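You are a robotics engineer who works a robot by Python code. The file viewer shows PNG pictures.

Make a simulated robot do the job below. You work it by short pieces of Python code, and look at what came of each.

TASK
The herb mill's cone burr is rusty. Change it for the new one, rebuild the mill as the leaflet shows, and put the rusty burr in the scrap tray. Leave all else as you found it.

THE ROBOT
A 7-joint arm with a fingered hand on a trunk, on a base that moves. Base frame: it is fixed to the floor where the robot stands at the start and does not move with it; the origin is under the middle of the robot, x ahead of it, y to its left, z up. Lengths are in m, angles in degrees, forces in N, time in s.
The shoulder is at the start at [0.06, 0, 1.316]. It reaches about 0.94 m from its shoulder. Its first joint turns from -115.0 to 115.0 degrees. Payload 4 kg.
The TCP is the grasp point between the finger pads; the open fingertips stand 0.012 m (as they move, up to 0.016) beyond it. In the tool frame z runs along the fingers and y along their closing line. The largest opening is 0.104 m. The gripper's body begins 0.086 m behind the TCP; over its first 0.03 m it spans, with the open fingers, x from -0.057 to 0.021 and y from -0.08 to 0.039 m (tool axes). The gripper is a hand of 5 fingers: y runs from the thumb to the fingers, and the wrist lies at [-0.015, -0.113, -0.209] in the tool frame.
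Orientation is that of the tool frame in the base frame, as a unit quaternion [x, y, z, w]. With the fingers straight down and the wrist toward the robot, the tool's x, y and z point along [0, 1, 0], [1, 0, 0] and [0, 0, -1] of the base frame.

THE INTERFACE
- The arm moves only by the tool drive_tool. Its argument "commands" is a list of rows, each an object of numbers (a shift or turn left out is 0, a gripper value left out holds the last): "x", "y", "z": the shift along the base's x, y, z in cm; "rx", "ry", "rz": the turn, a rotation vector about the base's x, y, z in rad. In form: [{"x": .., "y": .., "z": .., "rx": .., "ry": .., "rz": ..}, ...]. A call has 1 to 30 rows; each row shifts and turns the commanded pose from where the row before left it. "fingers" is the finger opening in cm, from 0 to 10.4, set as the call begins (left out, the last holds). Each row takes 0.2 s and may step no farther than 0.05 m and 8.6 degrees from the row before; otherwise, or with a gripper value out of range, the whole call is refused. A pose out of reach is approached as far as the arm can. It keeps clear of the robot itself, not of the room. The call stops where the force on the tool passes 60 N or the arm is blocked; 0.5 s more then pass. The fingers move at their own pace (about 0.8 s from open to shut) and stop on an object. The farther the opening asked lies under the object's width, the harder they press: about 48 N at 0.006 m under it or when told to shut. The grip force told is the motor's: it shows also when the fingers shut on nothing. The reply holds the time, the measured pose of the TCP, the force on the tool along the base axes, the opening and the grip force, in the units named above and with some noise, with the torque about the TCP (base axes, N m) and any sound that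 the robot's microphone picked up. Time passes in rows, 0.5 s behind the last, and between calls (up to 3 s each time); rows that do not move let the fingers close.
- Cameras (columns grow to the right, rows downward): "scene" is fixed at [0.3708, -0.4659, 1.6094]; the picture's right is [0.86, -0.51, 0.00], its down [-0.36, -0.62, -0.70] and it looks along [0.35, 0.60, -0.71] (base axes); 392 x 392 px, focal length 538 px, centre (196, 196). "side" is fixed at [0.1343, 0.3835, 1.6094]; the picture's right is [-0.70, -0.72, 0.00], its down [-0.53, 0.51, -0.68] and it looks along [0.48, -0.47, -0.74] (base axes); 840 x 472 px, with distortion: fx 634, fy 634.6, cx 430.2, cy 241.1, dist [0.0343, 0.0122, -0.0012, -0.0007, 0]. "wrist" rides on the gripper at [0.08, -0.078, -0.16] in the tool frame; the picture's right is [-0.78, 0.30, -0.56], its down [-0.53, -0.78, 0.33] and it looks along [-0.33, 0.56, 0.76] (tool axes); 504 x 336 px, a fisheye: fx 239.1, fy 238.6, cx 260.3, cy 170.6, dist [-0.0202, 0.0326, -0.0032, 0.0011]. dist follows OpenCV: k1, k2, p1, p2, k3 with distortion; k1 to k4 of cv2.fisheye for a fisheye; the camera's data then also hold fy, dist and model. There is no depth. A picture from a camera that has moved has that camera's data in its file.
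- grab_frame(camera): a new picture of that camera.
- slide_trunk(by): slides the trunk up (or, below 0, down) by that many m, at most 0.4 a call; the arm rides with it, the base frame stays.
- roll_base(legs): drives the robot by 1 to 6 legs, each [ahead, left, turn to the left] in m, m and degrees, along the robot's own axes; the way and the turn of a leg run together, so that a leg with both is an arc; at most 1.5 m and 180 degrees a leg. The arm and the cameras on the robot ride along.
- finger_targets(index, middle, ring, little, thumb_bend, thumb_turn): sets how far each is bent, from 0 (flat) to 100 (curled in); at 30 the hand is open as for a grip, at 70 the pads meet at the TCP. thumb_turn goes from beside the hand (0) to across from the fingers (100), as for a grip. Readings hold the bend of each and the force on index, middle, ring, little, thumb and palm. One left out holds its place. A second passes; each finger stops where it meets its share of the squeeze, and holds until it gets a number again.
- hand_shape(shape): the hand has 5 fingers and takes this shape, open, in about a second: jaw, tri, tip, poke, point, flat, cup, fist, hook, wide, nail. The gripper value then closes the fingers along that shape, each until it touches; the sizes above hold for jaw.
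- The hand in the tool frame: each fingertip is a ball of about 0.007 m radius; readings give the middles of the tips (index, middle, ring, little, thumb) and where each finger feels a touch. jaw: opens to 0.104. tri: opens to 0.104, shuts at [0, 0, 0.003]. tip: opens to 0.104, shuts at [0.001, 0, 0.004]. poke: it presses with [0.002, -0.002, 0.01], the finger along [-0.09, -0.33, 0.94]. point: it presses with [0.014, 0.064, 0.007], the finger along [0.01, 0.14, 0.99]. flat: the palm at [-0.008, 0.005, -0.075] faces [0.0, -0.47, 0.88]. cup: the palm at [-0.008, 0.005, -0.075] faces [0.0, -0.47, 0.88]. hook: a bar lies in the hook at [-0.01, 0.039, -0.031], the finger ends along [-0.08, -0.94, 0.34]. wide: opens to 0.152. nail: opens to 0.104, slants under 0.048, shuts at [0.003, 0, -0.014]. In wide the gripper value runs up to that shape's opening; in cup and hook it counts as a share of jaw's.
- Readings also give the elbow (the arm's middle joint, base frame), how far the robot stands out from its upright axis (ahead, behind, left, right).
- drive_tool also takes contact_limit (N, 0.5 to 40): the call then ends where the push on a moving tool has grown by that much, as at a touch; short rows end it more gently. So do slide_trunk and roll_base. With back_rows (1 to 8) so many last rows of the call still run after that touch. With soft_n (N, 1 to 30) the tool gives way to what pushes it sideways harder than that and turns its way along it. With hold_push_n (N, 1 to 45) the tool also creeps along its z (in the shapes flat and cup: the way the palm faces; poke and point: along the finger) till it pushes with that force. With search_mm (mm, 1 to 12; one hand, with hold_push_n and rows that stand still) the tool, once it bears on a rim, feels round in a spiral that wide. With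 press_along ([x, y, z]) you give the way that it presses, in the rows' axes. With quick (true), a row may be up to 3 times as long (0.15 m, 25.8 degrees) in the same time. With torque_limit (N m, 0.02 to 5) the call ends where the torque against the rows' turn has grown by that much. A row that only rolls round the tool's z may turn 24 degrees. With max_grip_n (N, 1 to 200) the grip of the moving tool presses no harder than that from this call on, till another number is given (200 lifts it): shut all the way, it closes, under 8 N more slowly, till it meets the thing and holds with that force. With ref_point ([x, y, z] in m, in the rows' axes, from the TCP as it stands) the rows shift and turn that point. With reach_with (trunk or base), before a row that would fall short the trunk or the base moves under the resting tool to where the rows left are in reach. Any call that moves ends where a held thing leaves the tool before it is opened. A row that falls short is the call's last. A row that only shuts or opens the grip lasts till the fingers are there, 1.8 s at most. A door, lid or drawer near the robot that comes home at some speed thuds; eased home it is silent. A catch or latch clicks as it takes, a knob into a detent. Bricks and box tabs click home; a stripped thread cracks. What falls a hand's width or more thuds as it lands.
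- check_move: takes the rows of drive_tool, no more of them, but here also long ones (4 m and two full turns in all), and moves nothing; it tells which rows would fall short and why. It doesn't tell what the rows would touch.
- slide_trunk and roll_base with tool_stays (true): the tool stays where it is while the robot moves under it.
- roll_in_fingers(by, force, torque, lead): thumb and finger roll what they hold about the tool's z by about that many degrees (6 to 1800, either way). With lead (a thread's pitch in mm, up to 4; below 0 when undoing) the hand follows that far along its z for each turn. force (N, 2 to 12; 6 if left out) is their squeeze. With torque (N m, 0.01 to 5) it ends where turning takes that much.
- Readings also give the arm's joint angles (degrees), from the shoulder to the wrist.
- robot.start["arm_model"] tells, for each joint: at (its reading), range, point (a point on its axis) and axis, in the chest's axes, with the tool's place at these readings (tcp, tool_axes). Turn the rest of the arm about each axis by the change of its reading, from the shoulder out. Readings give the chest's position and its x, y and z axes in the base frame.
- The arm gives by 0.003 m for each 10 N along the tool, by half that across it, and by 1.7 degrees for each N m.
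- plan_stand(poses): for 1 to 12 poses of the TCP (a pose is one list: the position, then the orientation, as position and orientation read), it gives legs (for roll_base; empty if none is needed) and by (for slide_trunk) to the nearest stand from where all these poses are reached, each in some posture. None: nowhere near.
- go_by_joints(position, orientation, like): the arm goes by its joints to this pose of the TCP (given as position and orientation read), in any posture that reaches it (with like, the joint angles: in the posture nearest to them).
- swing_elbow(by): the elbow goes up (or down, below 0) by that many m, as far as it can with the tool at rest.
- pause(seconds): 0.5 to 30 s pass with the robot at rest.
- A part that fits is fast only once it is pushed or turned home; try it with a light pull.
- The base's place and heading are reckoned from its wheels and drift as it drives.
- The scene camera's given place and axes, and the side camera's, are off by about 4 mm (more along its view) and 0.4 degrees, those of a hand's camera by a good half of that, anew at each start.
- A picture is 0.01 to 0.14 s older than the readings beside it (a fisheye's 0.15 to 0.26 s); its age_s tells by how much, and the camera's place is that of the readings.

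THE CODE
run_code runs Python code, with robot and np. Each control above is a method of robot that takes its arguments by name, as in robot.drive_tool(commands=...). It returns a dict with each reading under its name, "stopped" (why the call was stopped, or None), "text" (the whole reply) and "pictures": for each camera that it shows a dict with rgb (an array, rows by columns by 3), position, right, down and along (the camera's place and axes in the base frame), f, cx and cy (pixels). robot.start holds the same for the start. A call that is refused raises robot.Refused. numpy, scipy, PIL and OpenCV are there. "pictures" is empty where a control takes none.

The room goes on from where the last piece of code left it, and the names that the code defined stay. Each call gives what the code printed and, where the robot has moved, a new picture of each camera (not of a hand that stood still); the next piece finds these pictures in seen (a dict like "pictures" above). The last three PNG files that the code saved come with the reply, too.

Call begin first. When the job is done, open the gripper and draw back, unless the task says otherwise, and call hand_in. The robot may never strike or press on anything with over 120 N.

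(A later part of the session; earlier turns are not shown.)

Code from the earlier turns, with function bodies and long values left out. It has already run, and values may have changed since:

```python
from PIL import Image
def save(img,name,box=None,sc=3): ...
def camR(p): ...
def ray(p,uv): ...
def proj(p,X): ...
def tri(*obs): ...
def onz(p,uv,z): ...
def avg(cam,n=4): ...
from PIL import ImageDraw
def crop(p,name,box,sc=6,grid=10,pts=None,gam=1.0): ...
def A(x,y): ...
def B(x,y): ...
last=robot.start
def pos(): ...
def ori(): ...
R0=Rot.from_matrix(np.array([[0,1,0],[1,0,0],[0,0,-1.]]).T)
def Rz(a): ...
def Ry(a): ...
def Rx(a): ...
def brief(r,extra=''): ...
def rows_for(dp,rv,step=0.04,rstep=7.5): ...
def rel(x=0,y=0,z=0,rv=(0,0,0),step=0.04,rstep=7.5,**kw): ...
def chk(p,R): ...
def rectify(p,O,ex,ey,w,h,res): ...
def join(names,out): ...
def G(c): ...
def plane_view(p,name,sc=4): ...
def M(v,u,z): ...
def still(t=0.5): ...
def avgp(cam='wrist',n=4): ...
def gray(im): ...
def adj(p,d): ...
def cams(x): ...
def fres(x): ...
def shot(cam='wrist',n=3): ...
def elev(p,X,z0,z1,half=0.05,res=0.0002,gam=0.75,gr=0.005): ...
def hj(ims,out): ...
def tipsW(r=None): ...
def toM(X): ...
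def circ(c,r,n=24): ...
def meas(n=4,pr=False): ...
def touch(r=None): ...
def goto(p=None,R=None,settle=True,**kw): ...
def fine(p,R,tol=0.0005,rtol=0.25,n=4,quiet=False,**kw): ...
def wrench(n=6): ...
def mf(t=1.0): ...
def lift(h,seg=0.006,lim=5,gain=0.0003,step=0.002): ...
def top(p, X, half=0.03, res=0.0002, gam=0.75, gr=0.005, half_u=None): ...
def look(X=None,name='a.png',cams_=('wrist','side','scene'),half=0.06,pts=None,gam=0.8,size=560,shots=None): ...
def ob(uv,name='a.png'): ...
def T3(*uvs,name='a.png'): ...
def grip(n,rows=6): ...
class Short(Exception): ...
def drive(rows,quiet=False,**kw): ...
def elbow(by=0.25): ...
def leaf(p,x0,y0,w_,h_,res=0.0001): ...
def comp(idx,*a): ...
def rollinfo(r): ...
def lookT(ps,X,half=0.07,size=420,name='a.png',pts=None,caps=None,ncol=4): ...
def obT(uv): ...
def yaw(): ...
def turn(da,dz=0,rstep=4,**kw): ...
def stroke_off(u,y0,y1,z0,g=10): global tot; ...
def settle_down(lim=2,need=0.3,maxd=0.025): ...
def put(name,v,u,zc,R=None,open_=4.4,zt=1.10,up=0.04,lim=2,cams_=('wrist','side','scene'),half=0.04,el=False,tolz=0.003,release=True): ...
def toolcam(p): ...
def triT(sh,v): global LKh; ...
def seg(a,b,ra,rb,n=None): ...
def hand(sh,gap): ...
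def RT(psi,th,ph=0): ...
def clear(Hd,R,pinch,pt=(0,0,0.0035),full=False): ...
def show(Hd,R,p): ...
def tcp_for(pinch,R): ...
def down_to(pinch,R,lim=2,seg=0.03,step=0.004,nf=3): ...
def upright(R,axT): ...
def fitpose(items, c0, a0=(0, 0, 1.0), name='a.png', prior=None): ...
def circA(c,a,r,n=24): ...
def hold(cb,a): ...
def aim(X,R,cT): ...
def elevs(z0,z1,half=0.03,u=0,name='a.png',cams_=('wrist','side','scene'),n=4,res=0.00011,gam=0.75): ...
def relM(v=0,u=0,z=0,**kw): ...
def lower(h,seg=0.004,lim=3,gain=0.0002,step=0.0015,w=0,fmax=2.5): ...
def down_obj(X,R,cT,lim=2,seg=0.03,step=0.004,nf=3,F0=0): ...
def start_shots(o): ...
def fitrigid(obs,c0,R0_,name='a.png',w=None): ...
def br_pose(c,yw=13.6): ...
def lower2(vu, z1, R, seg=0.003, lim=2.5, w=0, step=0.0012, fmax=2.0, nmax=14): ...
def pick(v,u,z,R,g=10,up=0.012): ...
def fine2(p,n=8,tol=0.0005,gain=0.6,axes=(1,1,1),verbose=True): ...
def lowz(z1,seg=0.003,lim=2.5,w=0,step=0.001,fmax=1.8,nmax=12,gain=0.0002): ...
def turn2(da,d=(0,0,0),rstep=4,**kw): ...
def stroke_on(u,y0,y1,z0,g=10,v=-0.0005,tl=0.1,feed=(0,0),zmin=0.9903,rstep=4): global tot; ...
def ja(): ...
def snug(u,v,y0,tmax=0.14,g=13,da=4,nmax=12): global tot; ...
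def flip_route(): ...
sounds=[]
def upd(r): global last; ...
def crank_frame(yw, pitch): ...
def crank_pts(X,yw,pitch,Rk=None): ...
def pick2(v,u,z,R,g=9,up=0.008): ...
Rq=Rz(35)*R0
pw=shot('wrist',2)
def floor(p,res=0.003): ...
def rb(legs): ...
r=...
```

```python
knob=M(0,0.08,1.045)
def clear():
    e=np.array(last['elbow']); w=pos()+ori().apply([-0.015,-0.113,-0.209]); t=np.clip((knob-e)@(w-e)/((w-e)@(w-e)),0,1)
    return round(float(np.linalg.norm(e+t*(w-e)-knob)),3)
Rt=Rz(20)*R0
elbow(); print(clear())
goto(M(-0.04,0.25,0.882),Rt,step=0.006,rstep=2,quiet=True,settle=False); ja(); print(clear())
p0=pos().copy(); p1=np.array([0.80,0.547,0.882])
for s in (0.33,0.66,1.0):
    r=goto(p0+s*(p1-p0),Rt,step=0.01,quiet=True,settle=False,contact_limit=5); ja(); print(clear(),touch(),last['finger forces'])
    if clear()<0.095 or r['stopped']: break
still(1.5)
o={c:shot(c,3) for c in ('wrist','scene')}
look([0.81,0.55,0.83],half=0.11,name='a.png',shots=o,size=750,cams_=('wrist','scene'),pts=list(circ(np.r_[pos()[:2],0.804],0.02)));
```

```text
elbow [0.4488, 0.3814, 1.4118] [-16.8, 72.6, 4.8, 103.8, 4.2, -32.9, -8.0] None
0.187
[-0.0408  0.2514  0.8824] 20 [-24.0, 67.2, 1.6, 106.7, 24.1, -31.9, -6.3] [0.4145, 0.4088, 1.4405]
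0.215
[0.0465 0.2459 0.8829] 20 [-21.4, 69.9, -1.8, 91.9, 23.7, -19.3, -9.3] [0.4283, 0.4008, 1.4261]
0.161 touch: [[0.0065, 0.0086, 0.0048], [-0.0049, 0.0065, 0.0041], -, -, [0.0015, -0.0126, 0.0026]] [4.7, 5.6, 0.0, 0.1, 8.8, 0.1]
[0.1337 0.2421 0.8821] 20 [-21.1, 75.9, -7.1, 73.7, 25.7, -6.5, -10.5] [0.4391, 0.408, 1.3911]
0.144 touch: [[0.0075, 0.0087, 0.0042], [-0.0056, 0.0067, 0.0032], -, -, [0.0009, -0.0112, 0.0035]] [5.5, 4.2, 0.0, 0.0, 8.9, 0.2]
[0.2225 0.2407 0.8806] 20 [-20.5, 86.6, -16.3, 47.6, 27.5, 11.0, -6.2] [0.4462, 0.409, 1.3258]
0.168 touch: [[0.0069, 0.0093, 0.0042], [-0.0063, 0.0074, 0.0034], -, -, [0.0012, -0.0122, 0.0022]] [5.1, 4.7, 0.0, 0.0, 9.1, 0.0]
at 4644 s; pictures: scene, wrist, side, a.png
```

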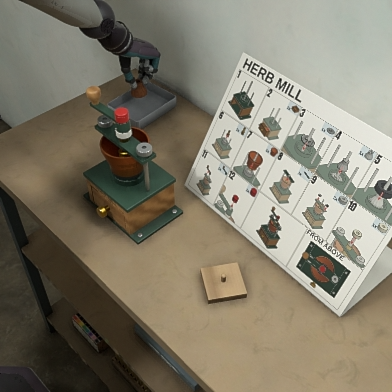

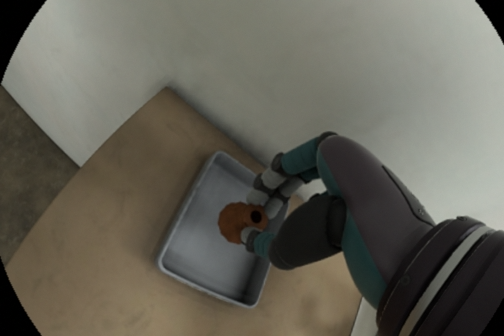

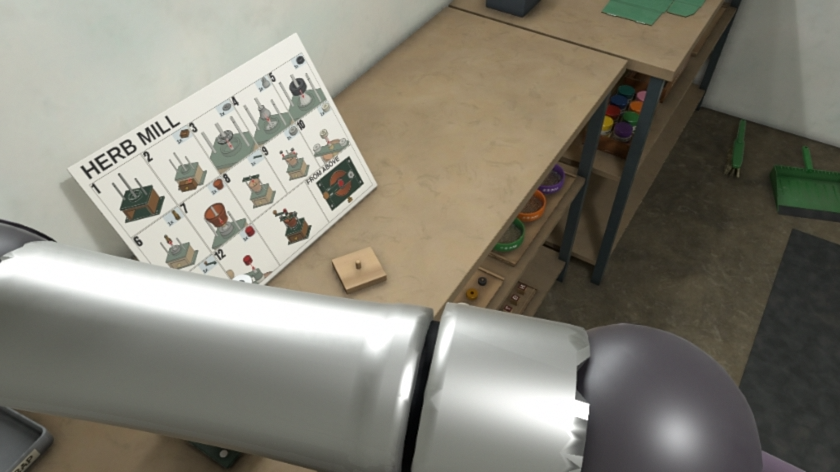

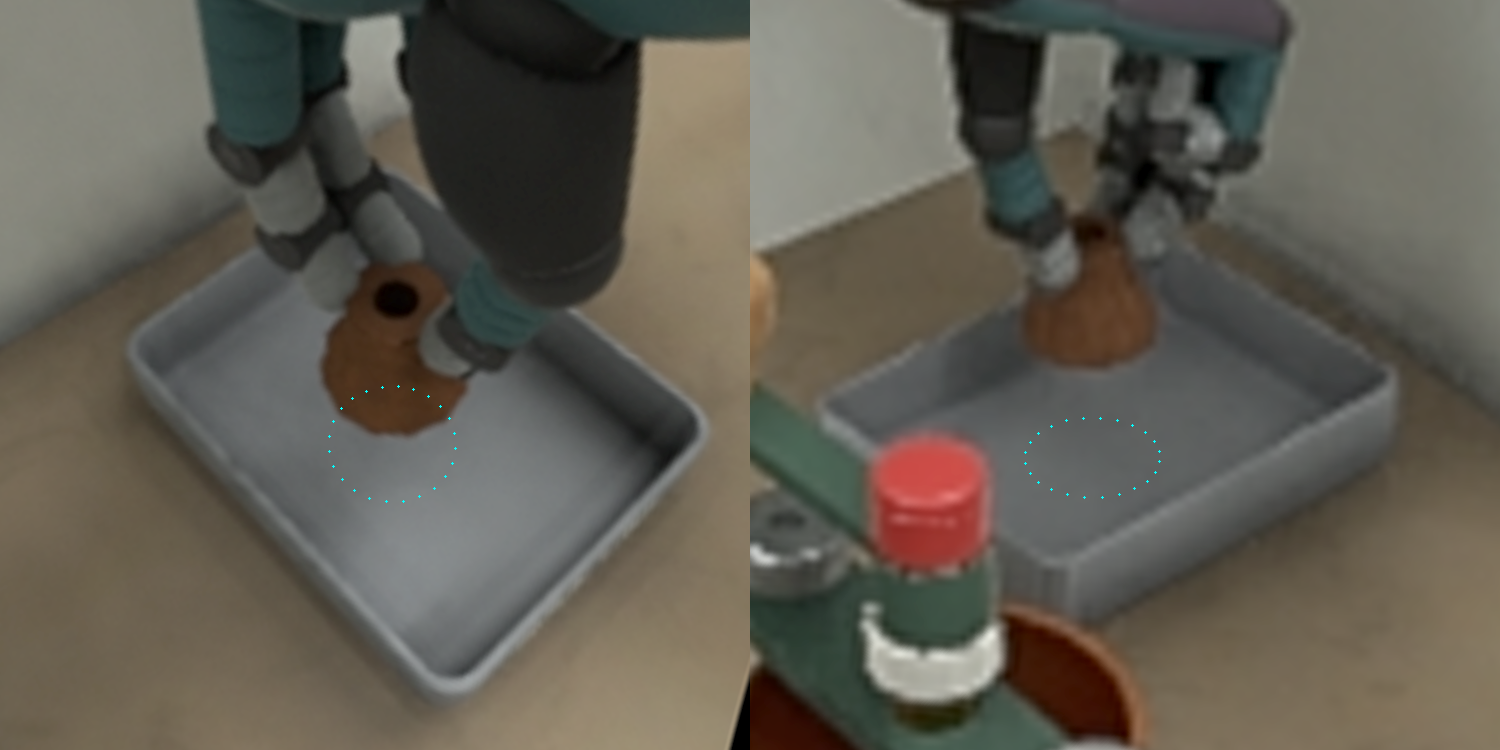

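```python
r=rel(z=-0.033,step=0.003,contact_limit=3,quiet=True); ja(); print(mf(),clear())
print(lowz(0.828,w=1.45,seg=0.003,nmax=10,lim=2,fmax=1.2),touch()); print(clear())
o={c:shot(c,3) for c in ('wrist','scene')}
look([0.81,0.55,0.83],half=0.11,name='a.png',shots=o,size=750,cams_=('wrist','scene'));
```

```text
[0.2212 0.2423 0.8504] 20 [-20.4, 91.7, -17.1, 42.9, 27.6, 10.6, -4.7] [0.449, 0.4101, 1.2946]
[ 0.11  0.21 -1.34] 0.155
[0.2223 0.2404 0.8474] Fvuz [ 0.02 -0.1   0.29] [-0.01, 0.02, 0.0] [5.0, 4.4, 0.1, 0.1, 8.5, 0.1]  []
[0.2217 0.2407 0.8437] Fvuz [0.06 0.49 0.12] [-0.01, -0.01, -0.01] [4.9, 4.2, 0.1, 0.0, 8.5, 0.0]  []
[0.2232 0.2403 0.8396] Fvuz [-0.07 -0.14 -0.08] [-0.01, -0.04, 0.01] [5.6, 4.2, 0.1, 0.0, 9.1, 0.1]  []
t4655.4 p[0.8002, 0.5491, 0.8388] ypr[20.2 -0.   0.2] F[0.3, 0.9, -0.2] T[0.03, 0.02, 0.0] gap 0.0153 g10.4 ff[4.8, 5.0, 0.0, 0.0, 8.6, 0.0] STOP:stopped in row 3: the force on the tool changed by as much as was asked; the commanded pose now lies on the row's line, as far along as the tool got 
[0.2225 0.2399 0.8393] Fvuz [-0.09  0.08  0.88] [-0.03, 0.05, -0.01] [4.7, 5.0, 0.0, 0.1, 8.6, 0.0] STOP []
t4657.6 p[0.7988, 0.5478, 0.8389] ypr[20.2 -0.   0.2] F[-0.4, -0.1, -0.3] T[0.0, -0.02, 0.0] gap 0.0154 g11.1 ff[4.9, 5.0, 0.1, 0.0, 8.7, 0.0] STOP:stopped in row 3: the force on the tool changed by as much as was asked; the commanded pose now lies on the row's line, as far along as the tool got 
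[0.2223 0.2393 0.8391] Fvuz [0.11 0.36 0.92] [0.01, -0.05, -0.01] [4.8, 5.7, 0.0, 0.1, 8.9, 0.0] STOP []
False touch: [[0.0066, 0.0099, 0.0034], [-0.0058, 0.007, 0.0025], -, -, [0.0009, -0.0121, 0.0016]]
0.148
at 4659 s; pictures: scene, wrist, side, a.png
```

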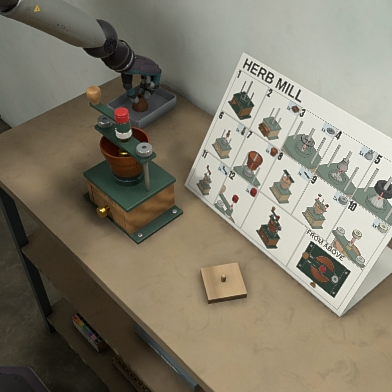

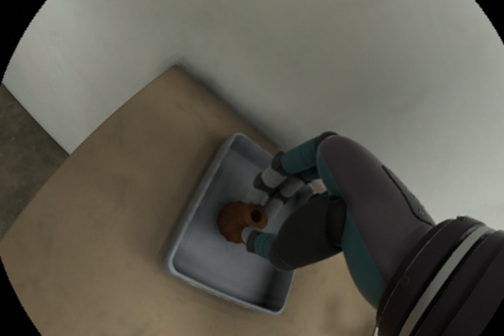

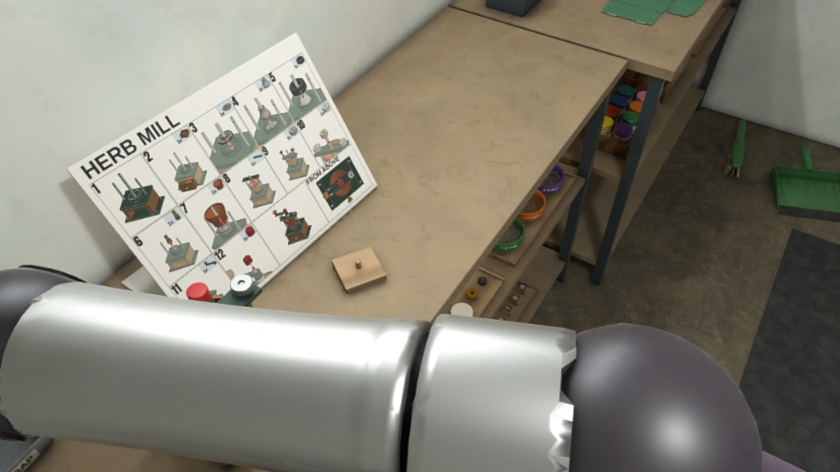

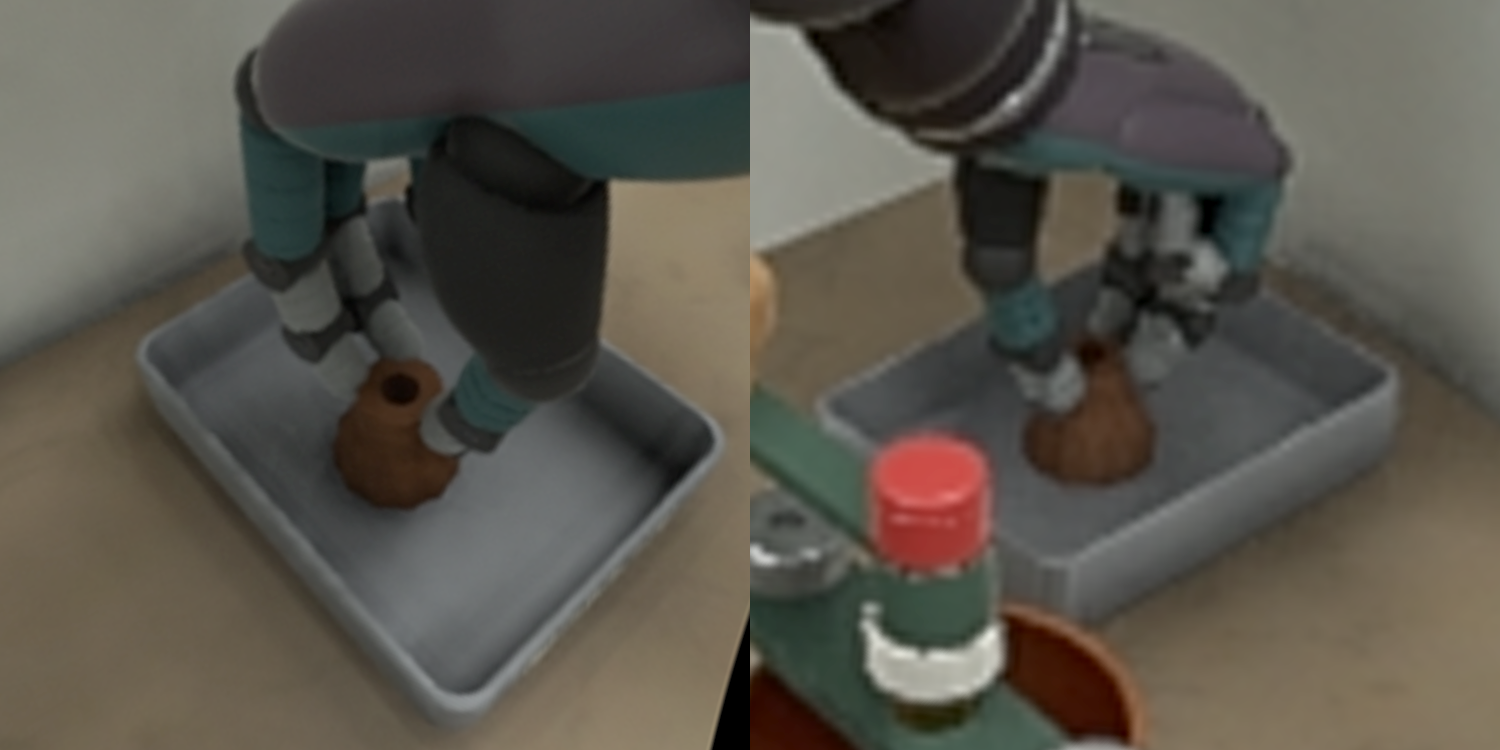

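```python
for k in range(4):
    rel(z=-0.0006,step=0.0005,quiet=True); F=mf(1.5); print(pos(),F)
    if F[2]>0: break
drive([{}]*5,fingers=4.2,quiet=True); print(touch(),mf())
r=rel(z=0.04,step=0.004,quiet=True,contact_limit=3); print(r['stopped'],touch())
rel(z=0.04,step=0.01,quiet=True); still(1)
o={c:shot(c,3) for c in ('wrist','scene')}
look([0.81,0.55,0.83],half=0.11,name='a.png',shots=o,size=750,cams_=('wrist','scene'))
goto(M(0.05,0.26,1.0),Rt,step=0.015,quiet=True,settle=False); ja(); print(clear())
goto(M(-0.10,0.26,1.12),Rt,step=0.015,quiet=True,settle=False); ja(); print(clear())
```

```text
[0.7991 0.5478 0.8388] [-0.09 -0.03  0.04]
None [0.31 0.27 0.11]
None None
[0.0506 0.2596 0.9995] 20 [-29.3, 54.7, -10.2, 97.7, 28.2, -8.0, -8.9] [0.3675, 0.4041, 1.5152]
0.232
[-0.0996  0.26    1.1211] 20 [-62.0, 27.5, -34.3, 126.4, 39.7, -3.5, -10.7] [0.1959, 0.3654, 1.624]
0.386
at 4674 s; pictures: scene, wrist, side, a.png
```

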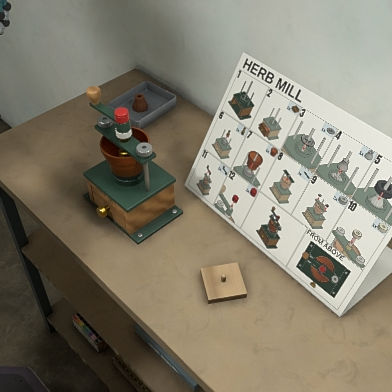

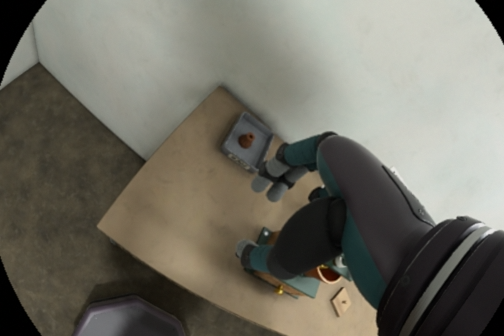

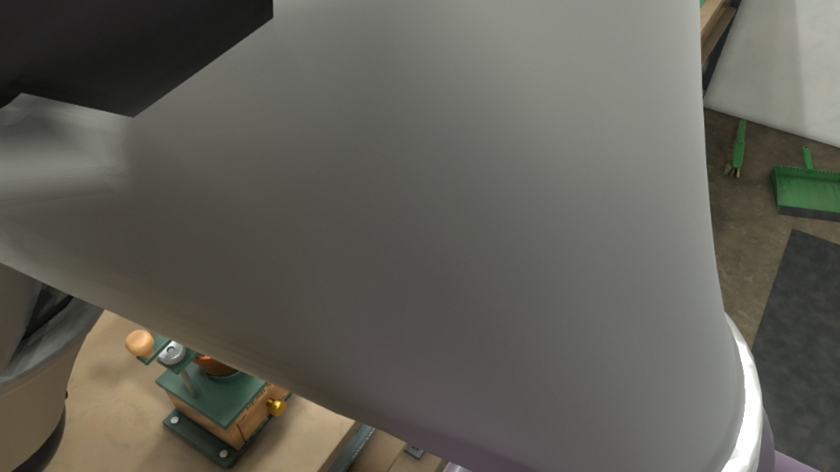

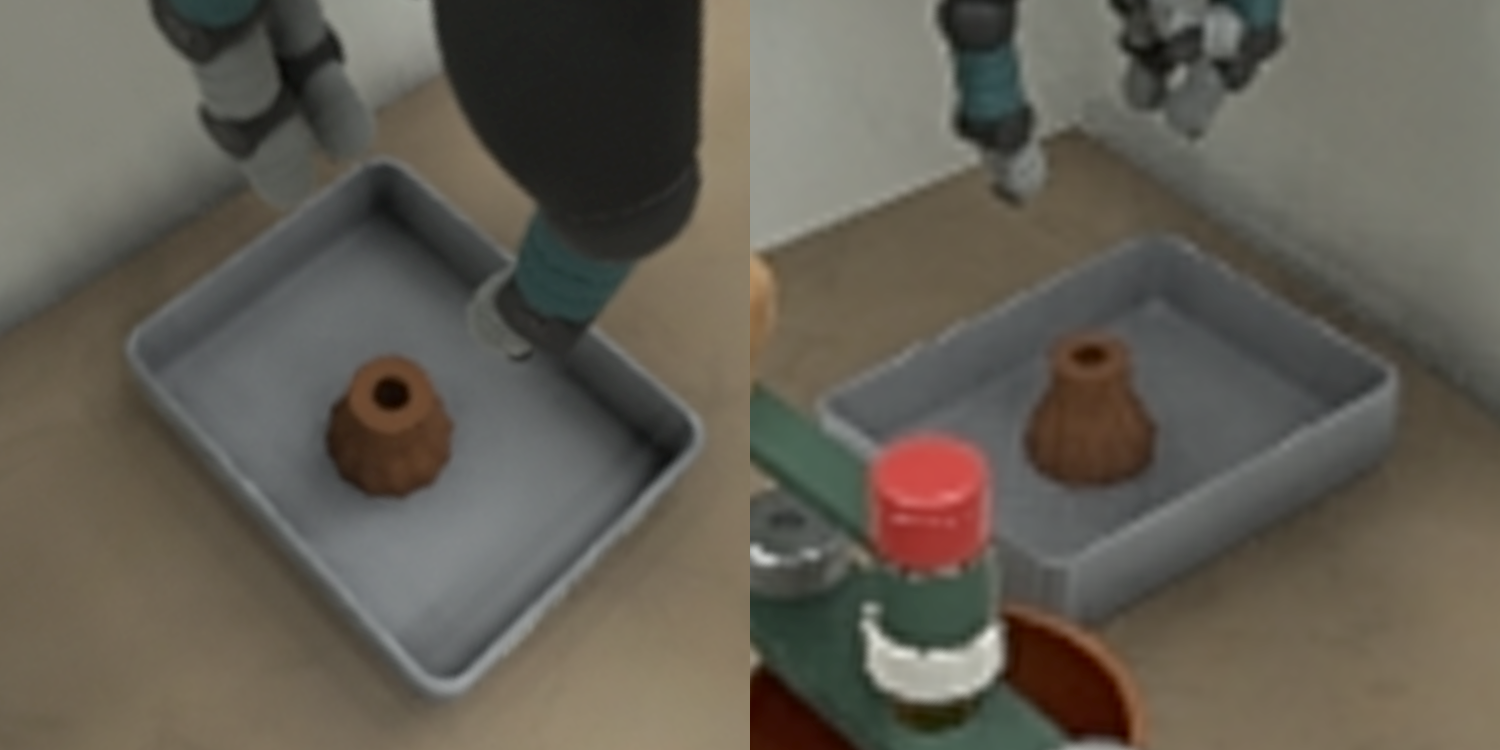

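```python
goto(M(-0.08,0.27,0.93),Rt,step=0.015,quiet=True,settle=False); ja()
drive([{}]*3,fingers=10.4,quiet=True)
r=upd(robot.roll_base(legs=[[-0.17,0,0]])); print(r['stopped']); ja()
r=upd(robot.roll_base(legs=[[0,-0.165,0]])); print(r['stopped'],[l for l in r['text'].split('\n') if 'robot x' in l]); ja()
still(3)
o={c:shot(c,4) for c in ('wrist','side','scene')}
ss=start_shots(o)
hj([Image.fromarray(ss['scene']['rgb']).resize((784,784),Image.BICUBIC),Image.fromarray(o['scene']['rgb']).resize((784,784),Image.BICUBIC)],'a.png')
hj([Image.fromarray(ss['side']['rgb']),Image.fromarray(o['side']['rgb'])],'b.png')
look(M(0,0.0,0.95),half=0.14,name='c.png',shots=o,size=750,cams_=('side','scene')); print(sounds,last['finger_gap'])
```

```text
[-0.079   0.2692  0.9292] 20 [-36.4, 60.3, -5.4, 114.8, 25.1, -30.6, 3.8] [0.357, 0.4476, 1.4859]
None
[-0.2476  0.2699  0.9305] 20 [-35.7, 59.6, -4.9, 116.4, 24.1, -32.1, 4.4] [0.1924, 0.4006, 1.4907]
None ['robot x, y, heading: [-0.0169, -0.0073, 14.4]']
[-0.2467  0.1038  0.9305] 20 [-37.4, 59.5, -5.2, 116.8, 25.8, -32.4, 4.1] [0.2246, 0.2446, 1.4894]
[(4506.9, 'heard: snap')] 0.1028
at 4686 s; pictures: scene, wrist, side, a.png, b.png, c.png
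```

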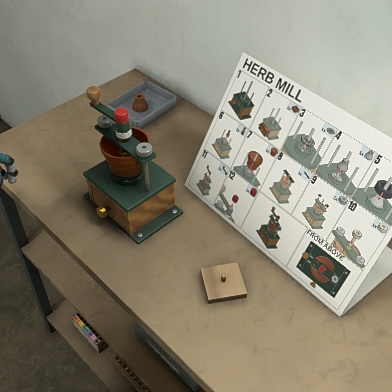

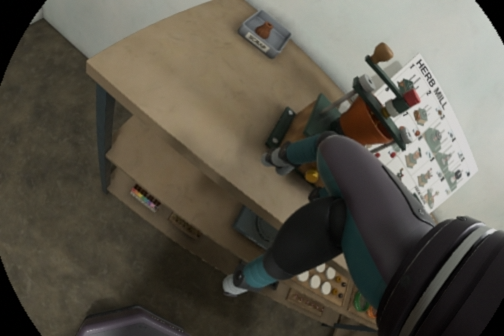

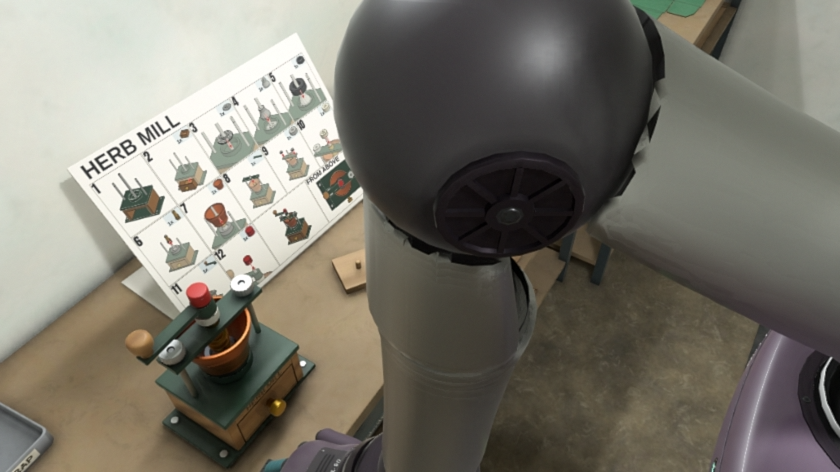

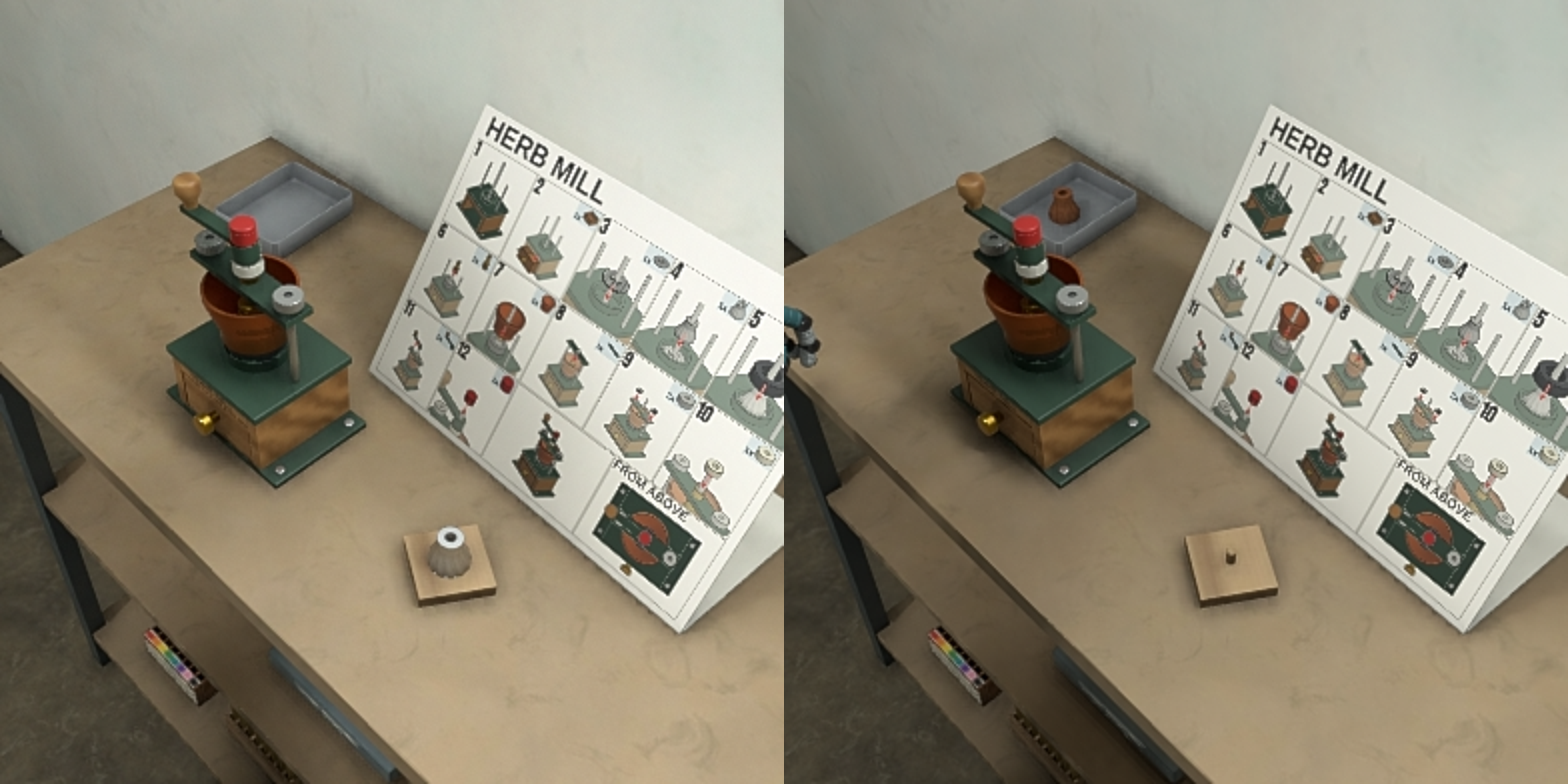

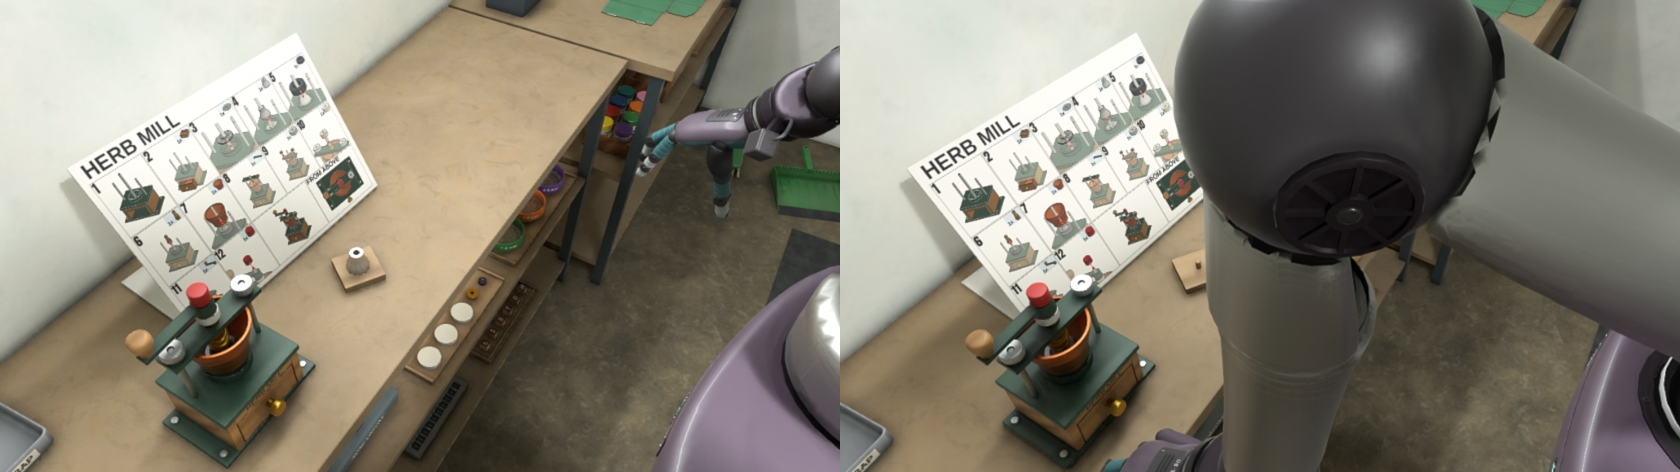

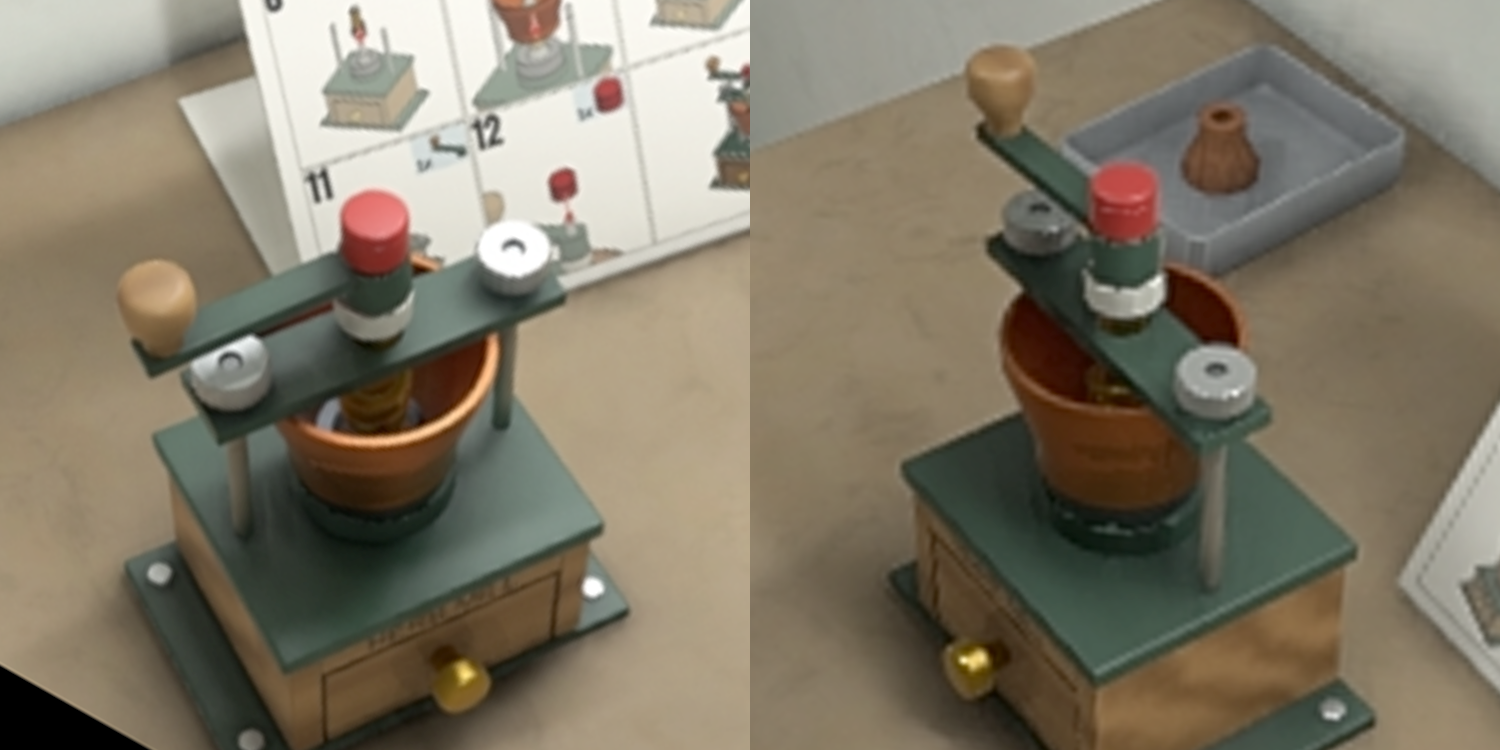

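Request:
hand_in()

```text
Handed in.
```

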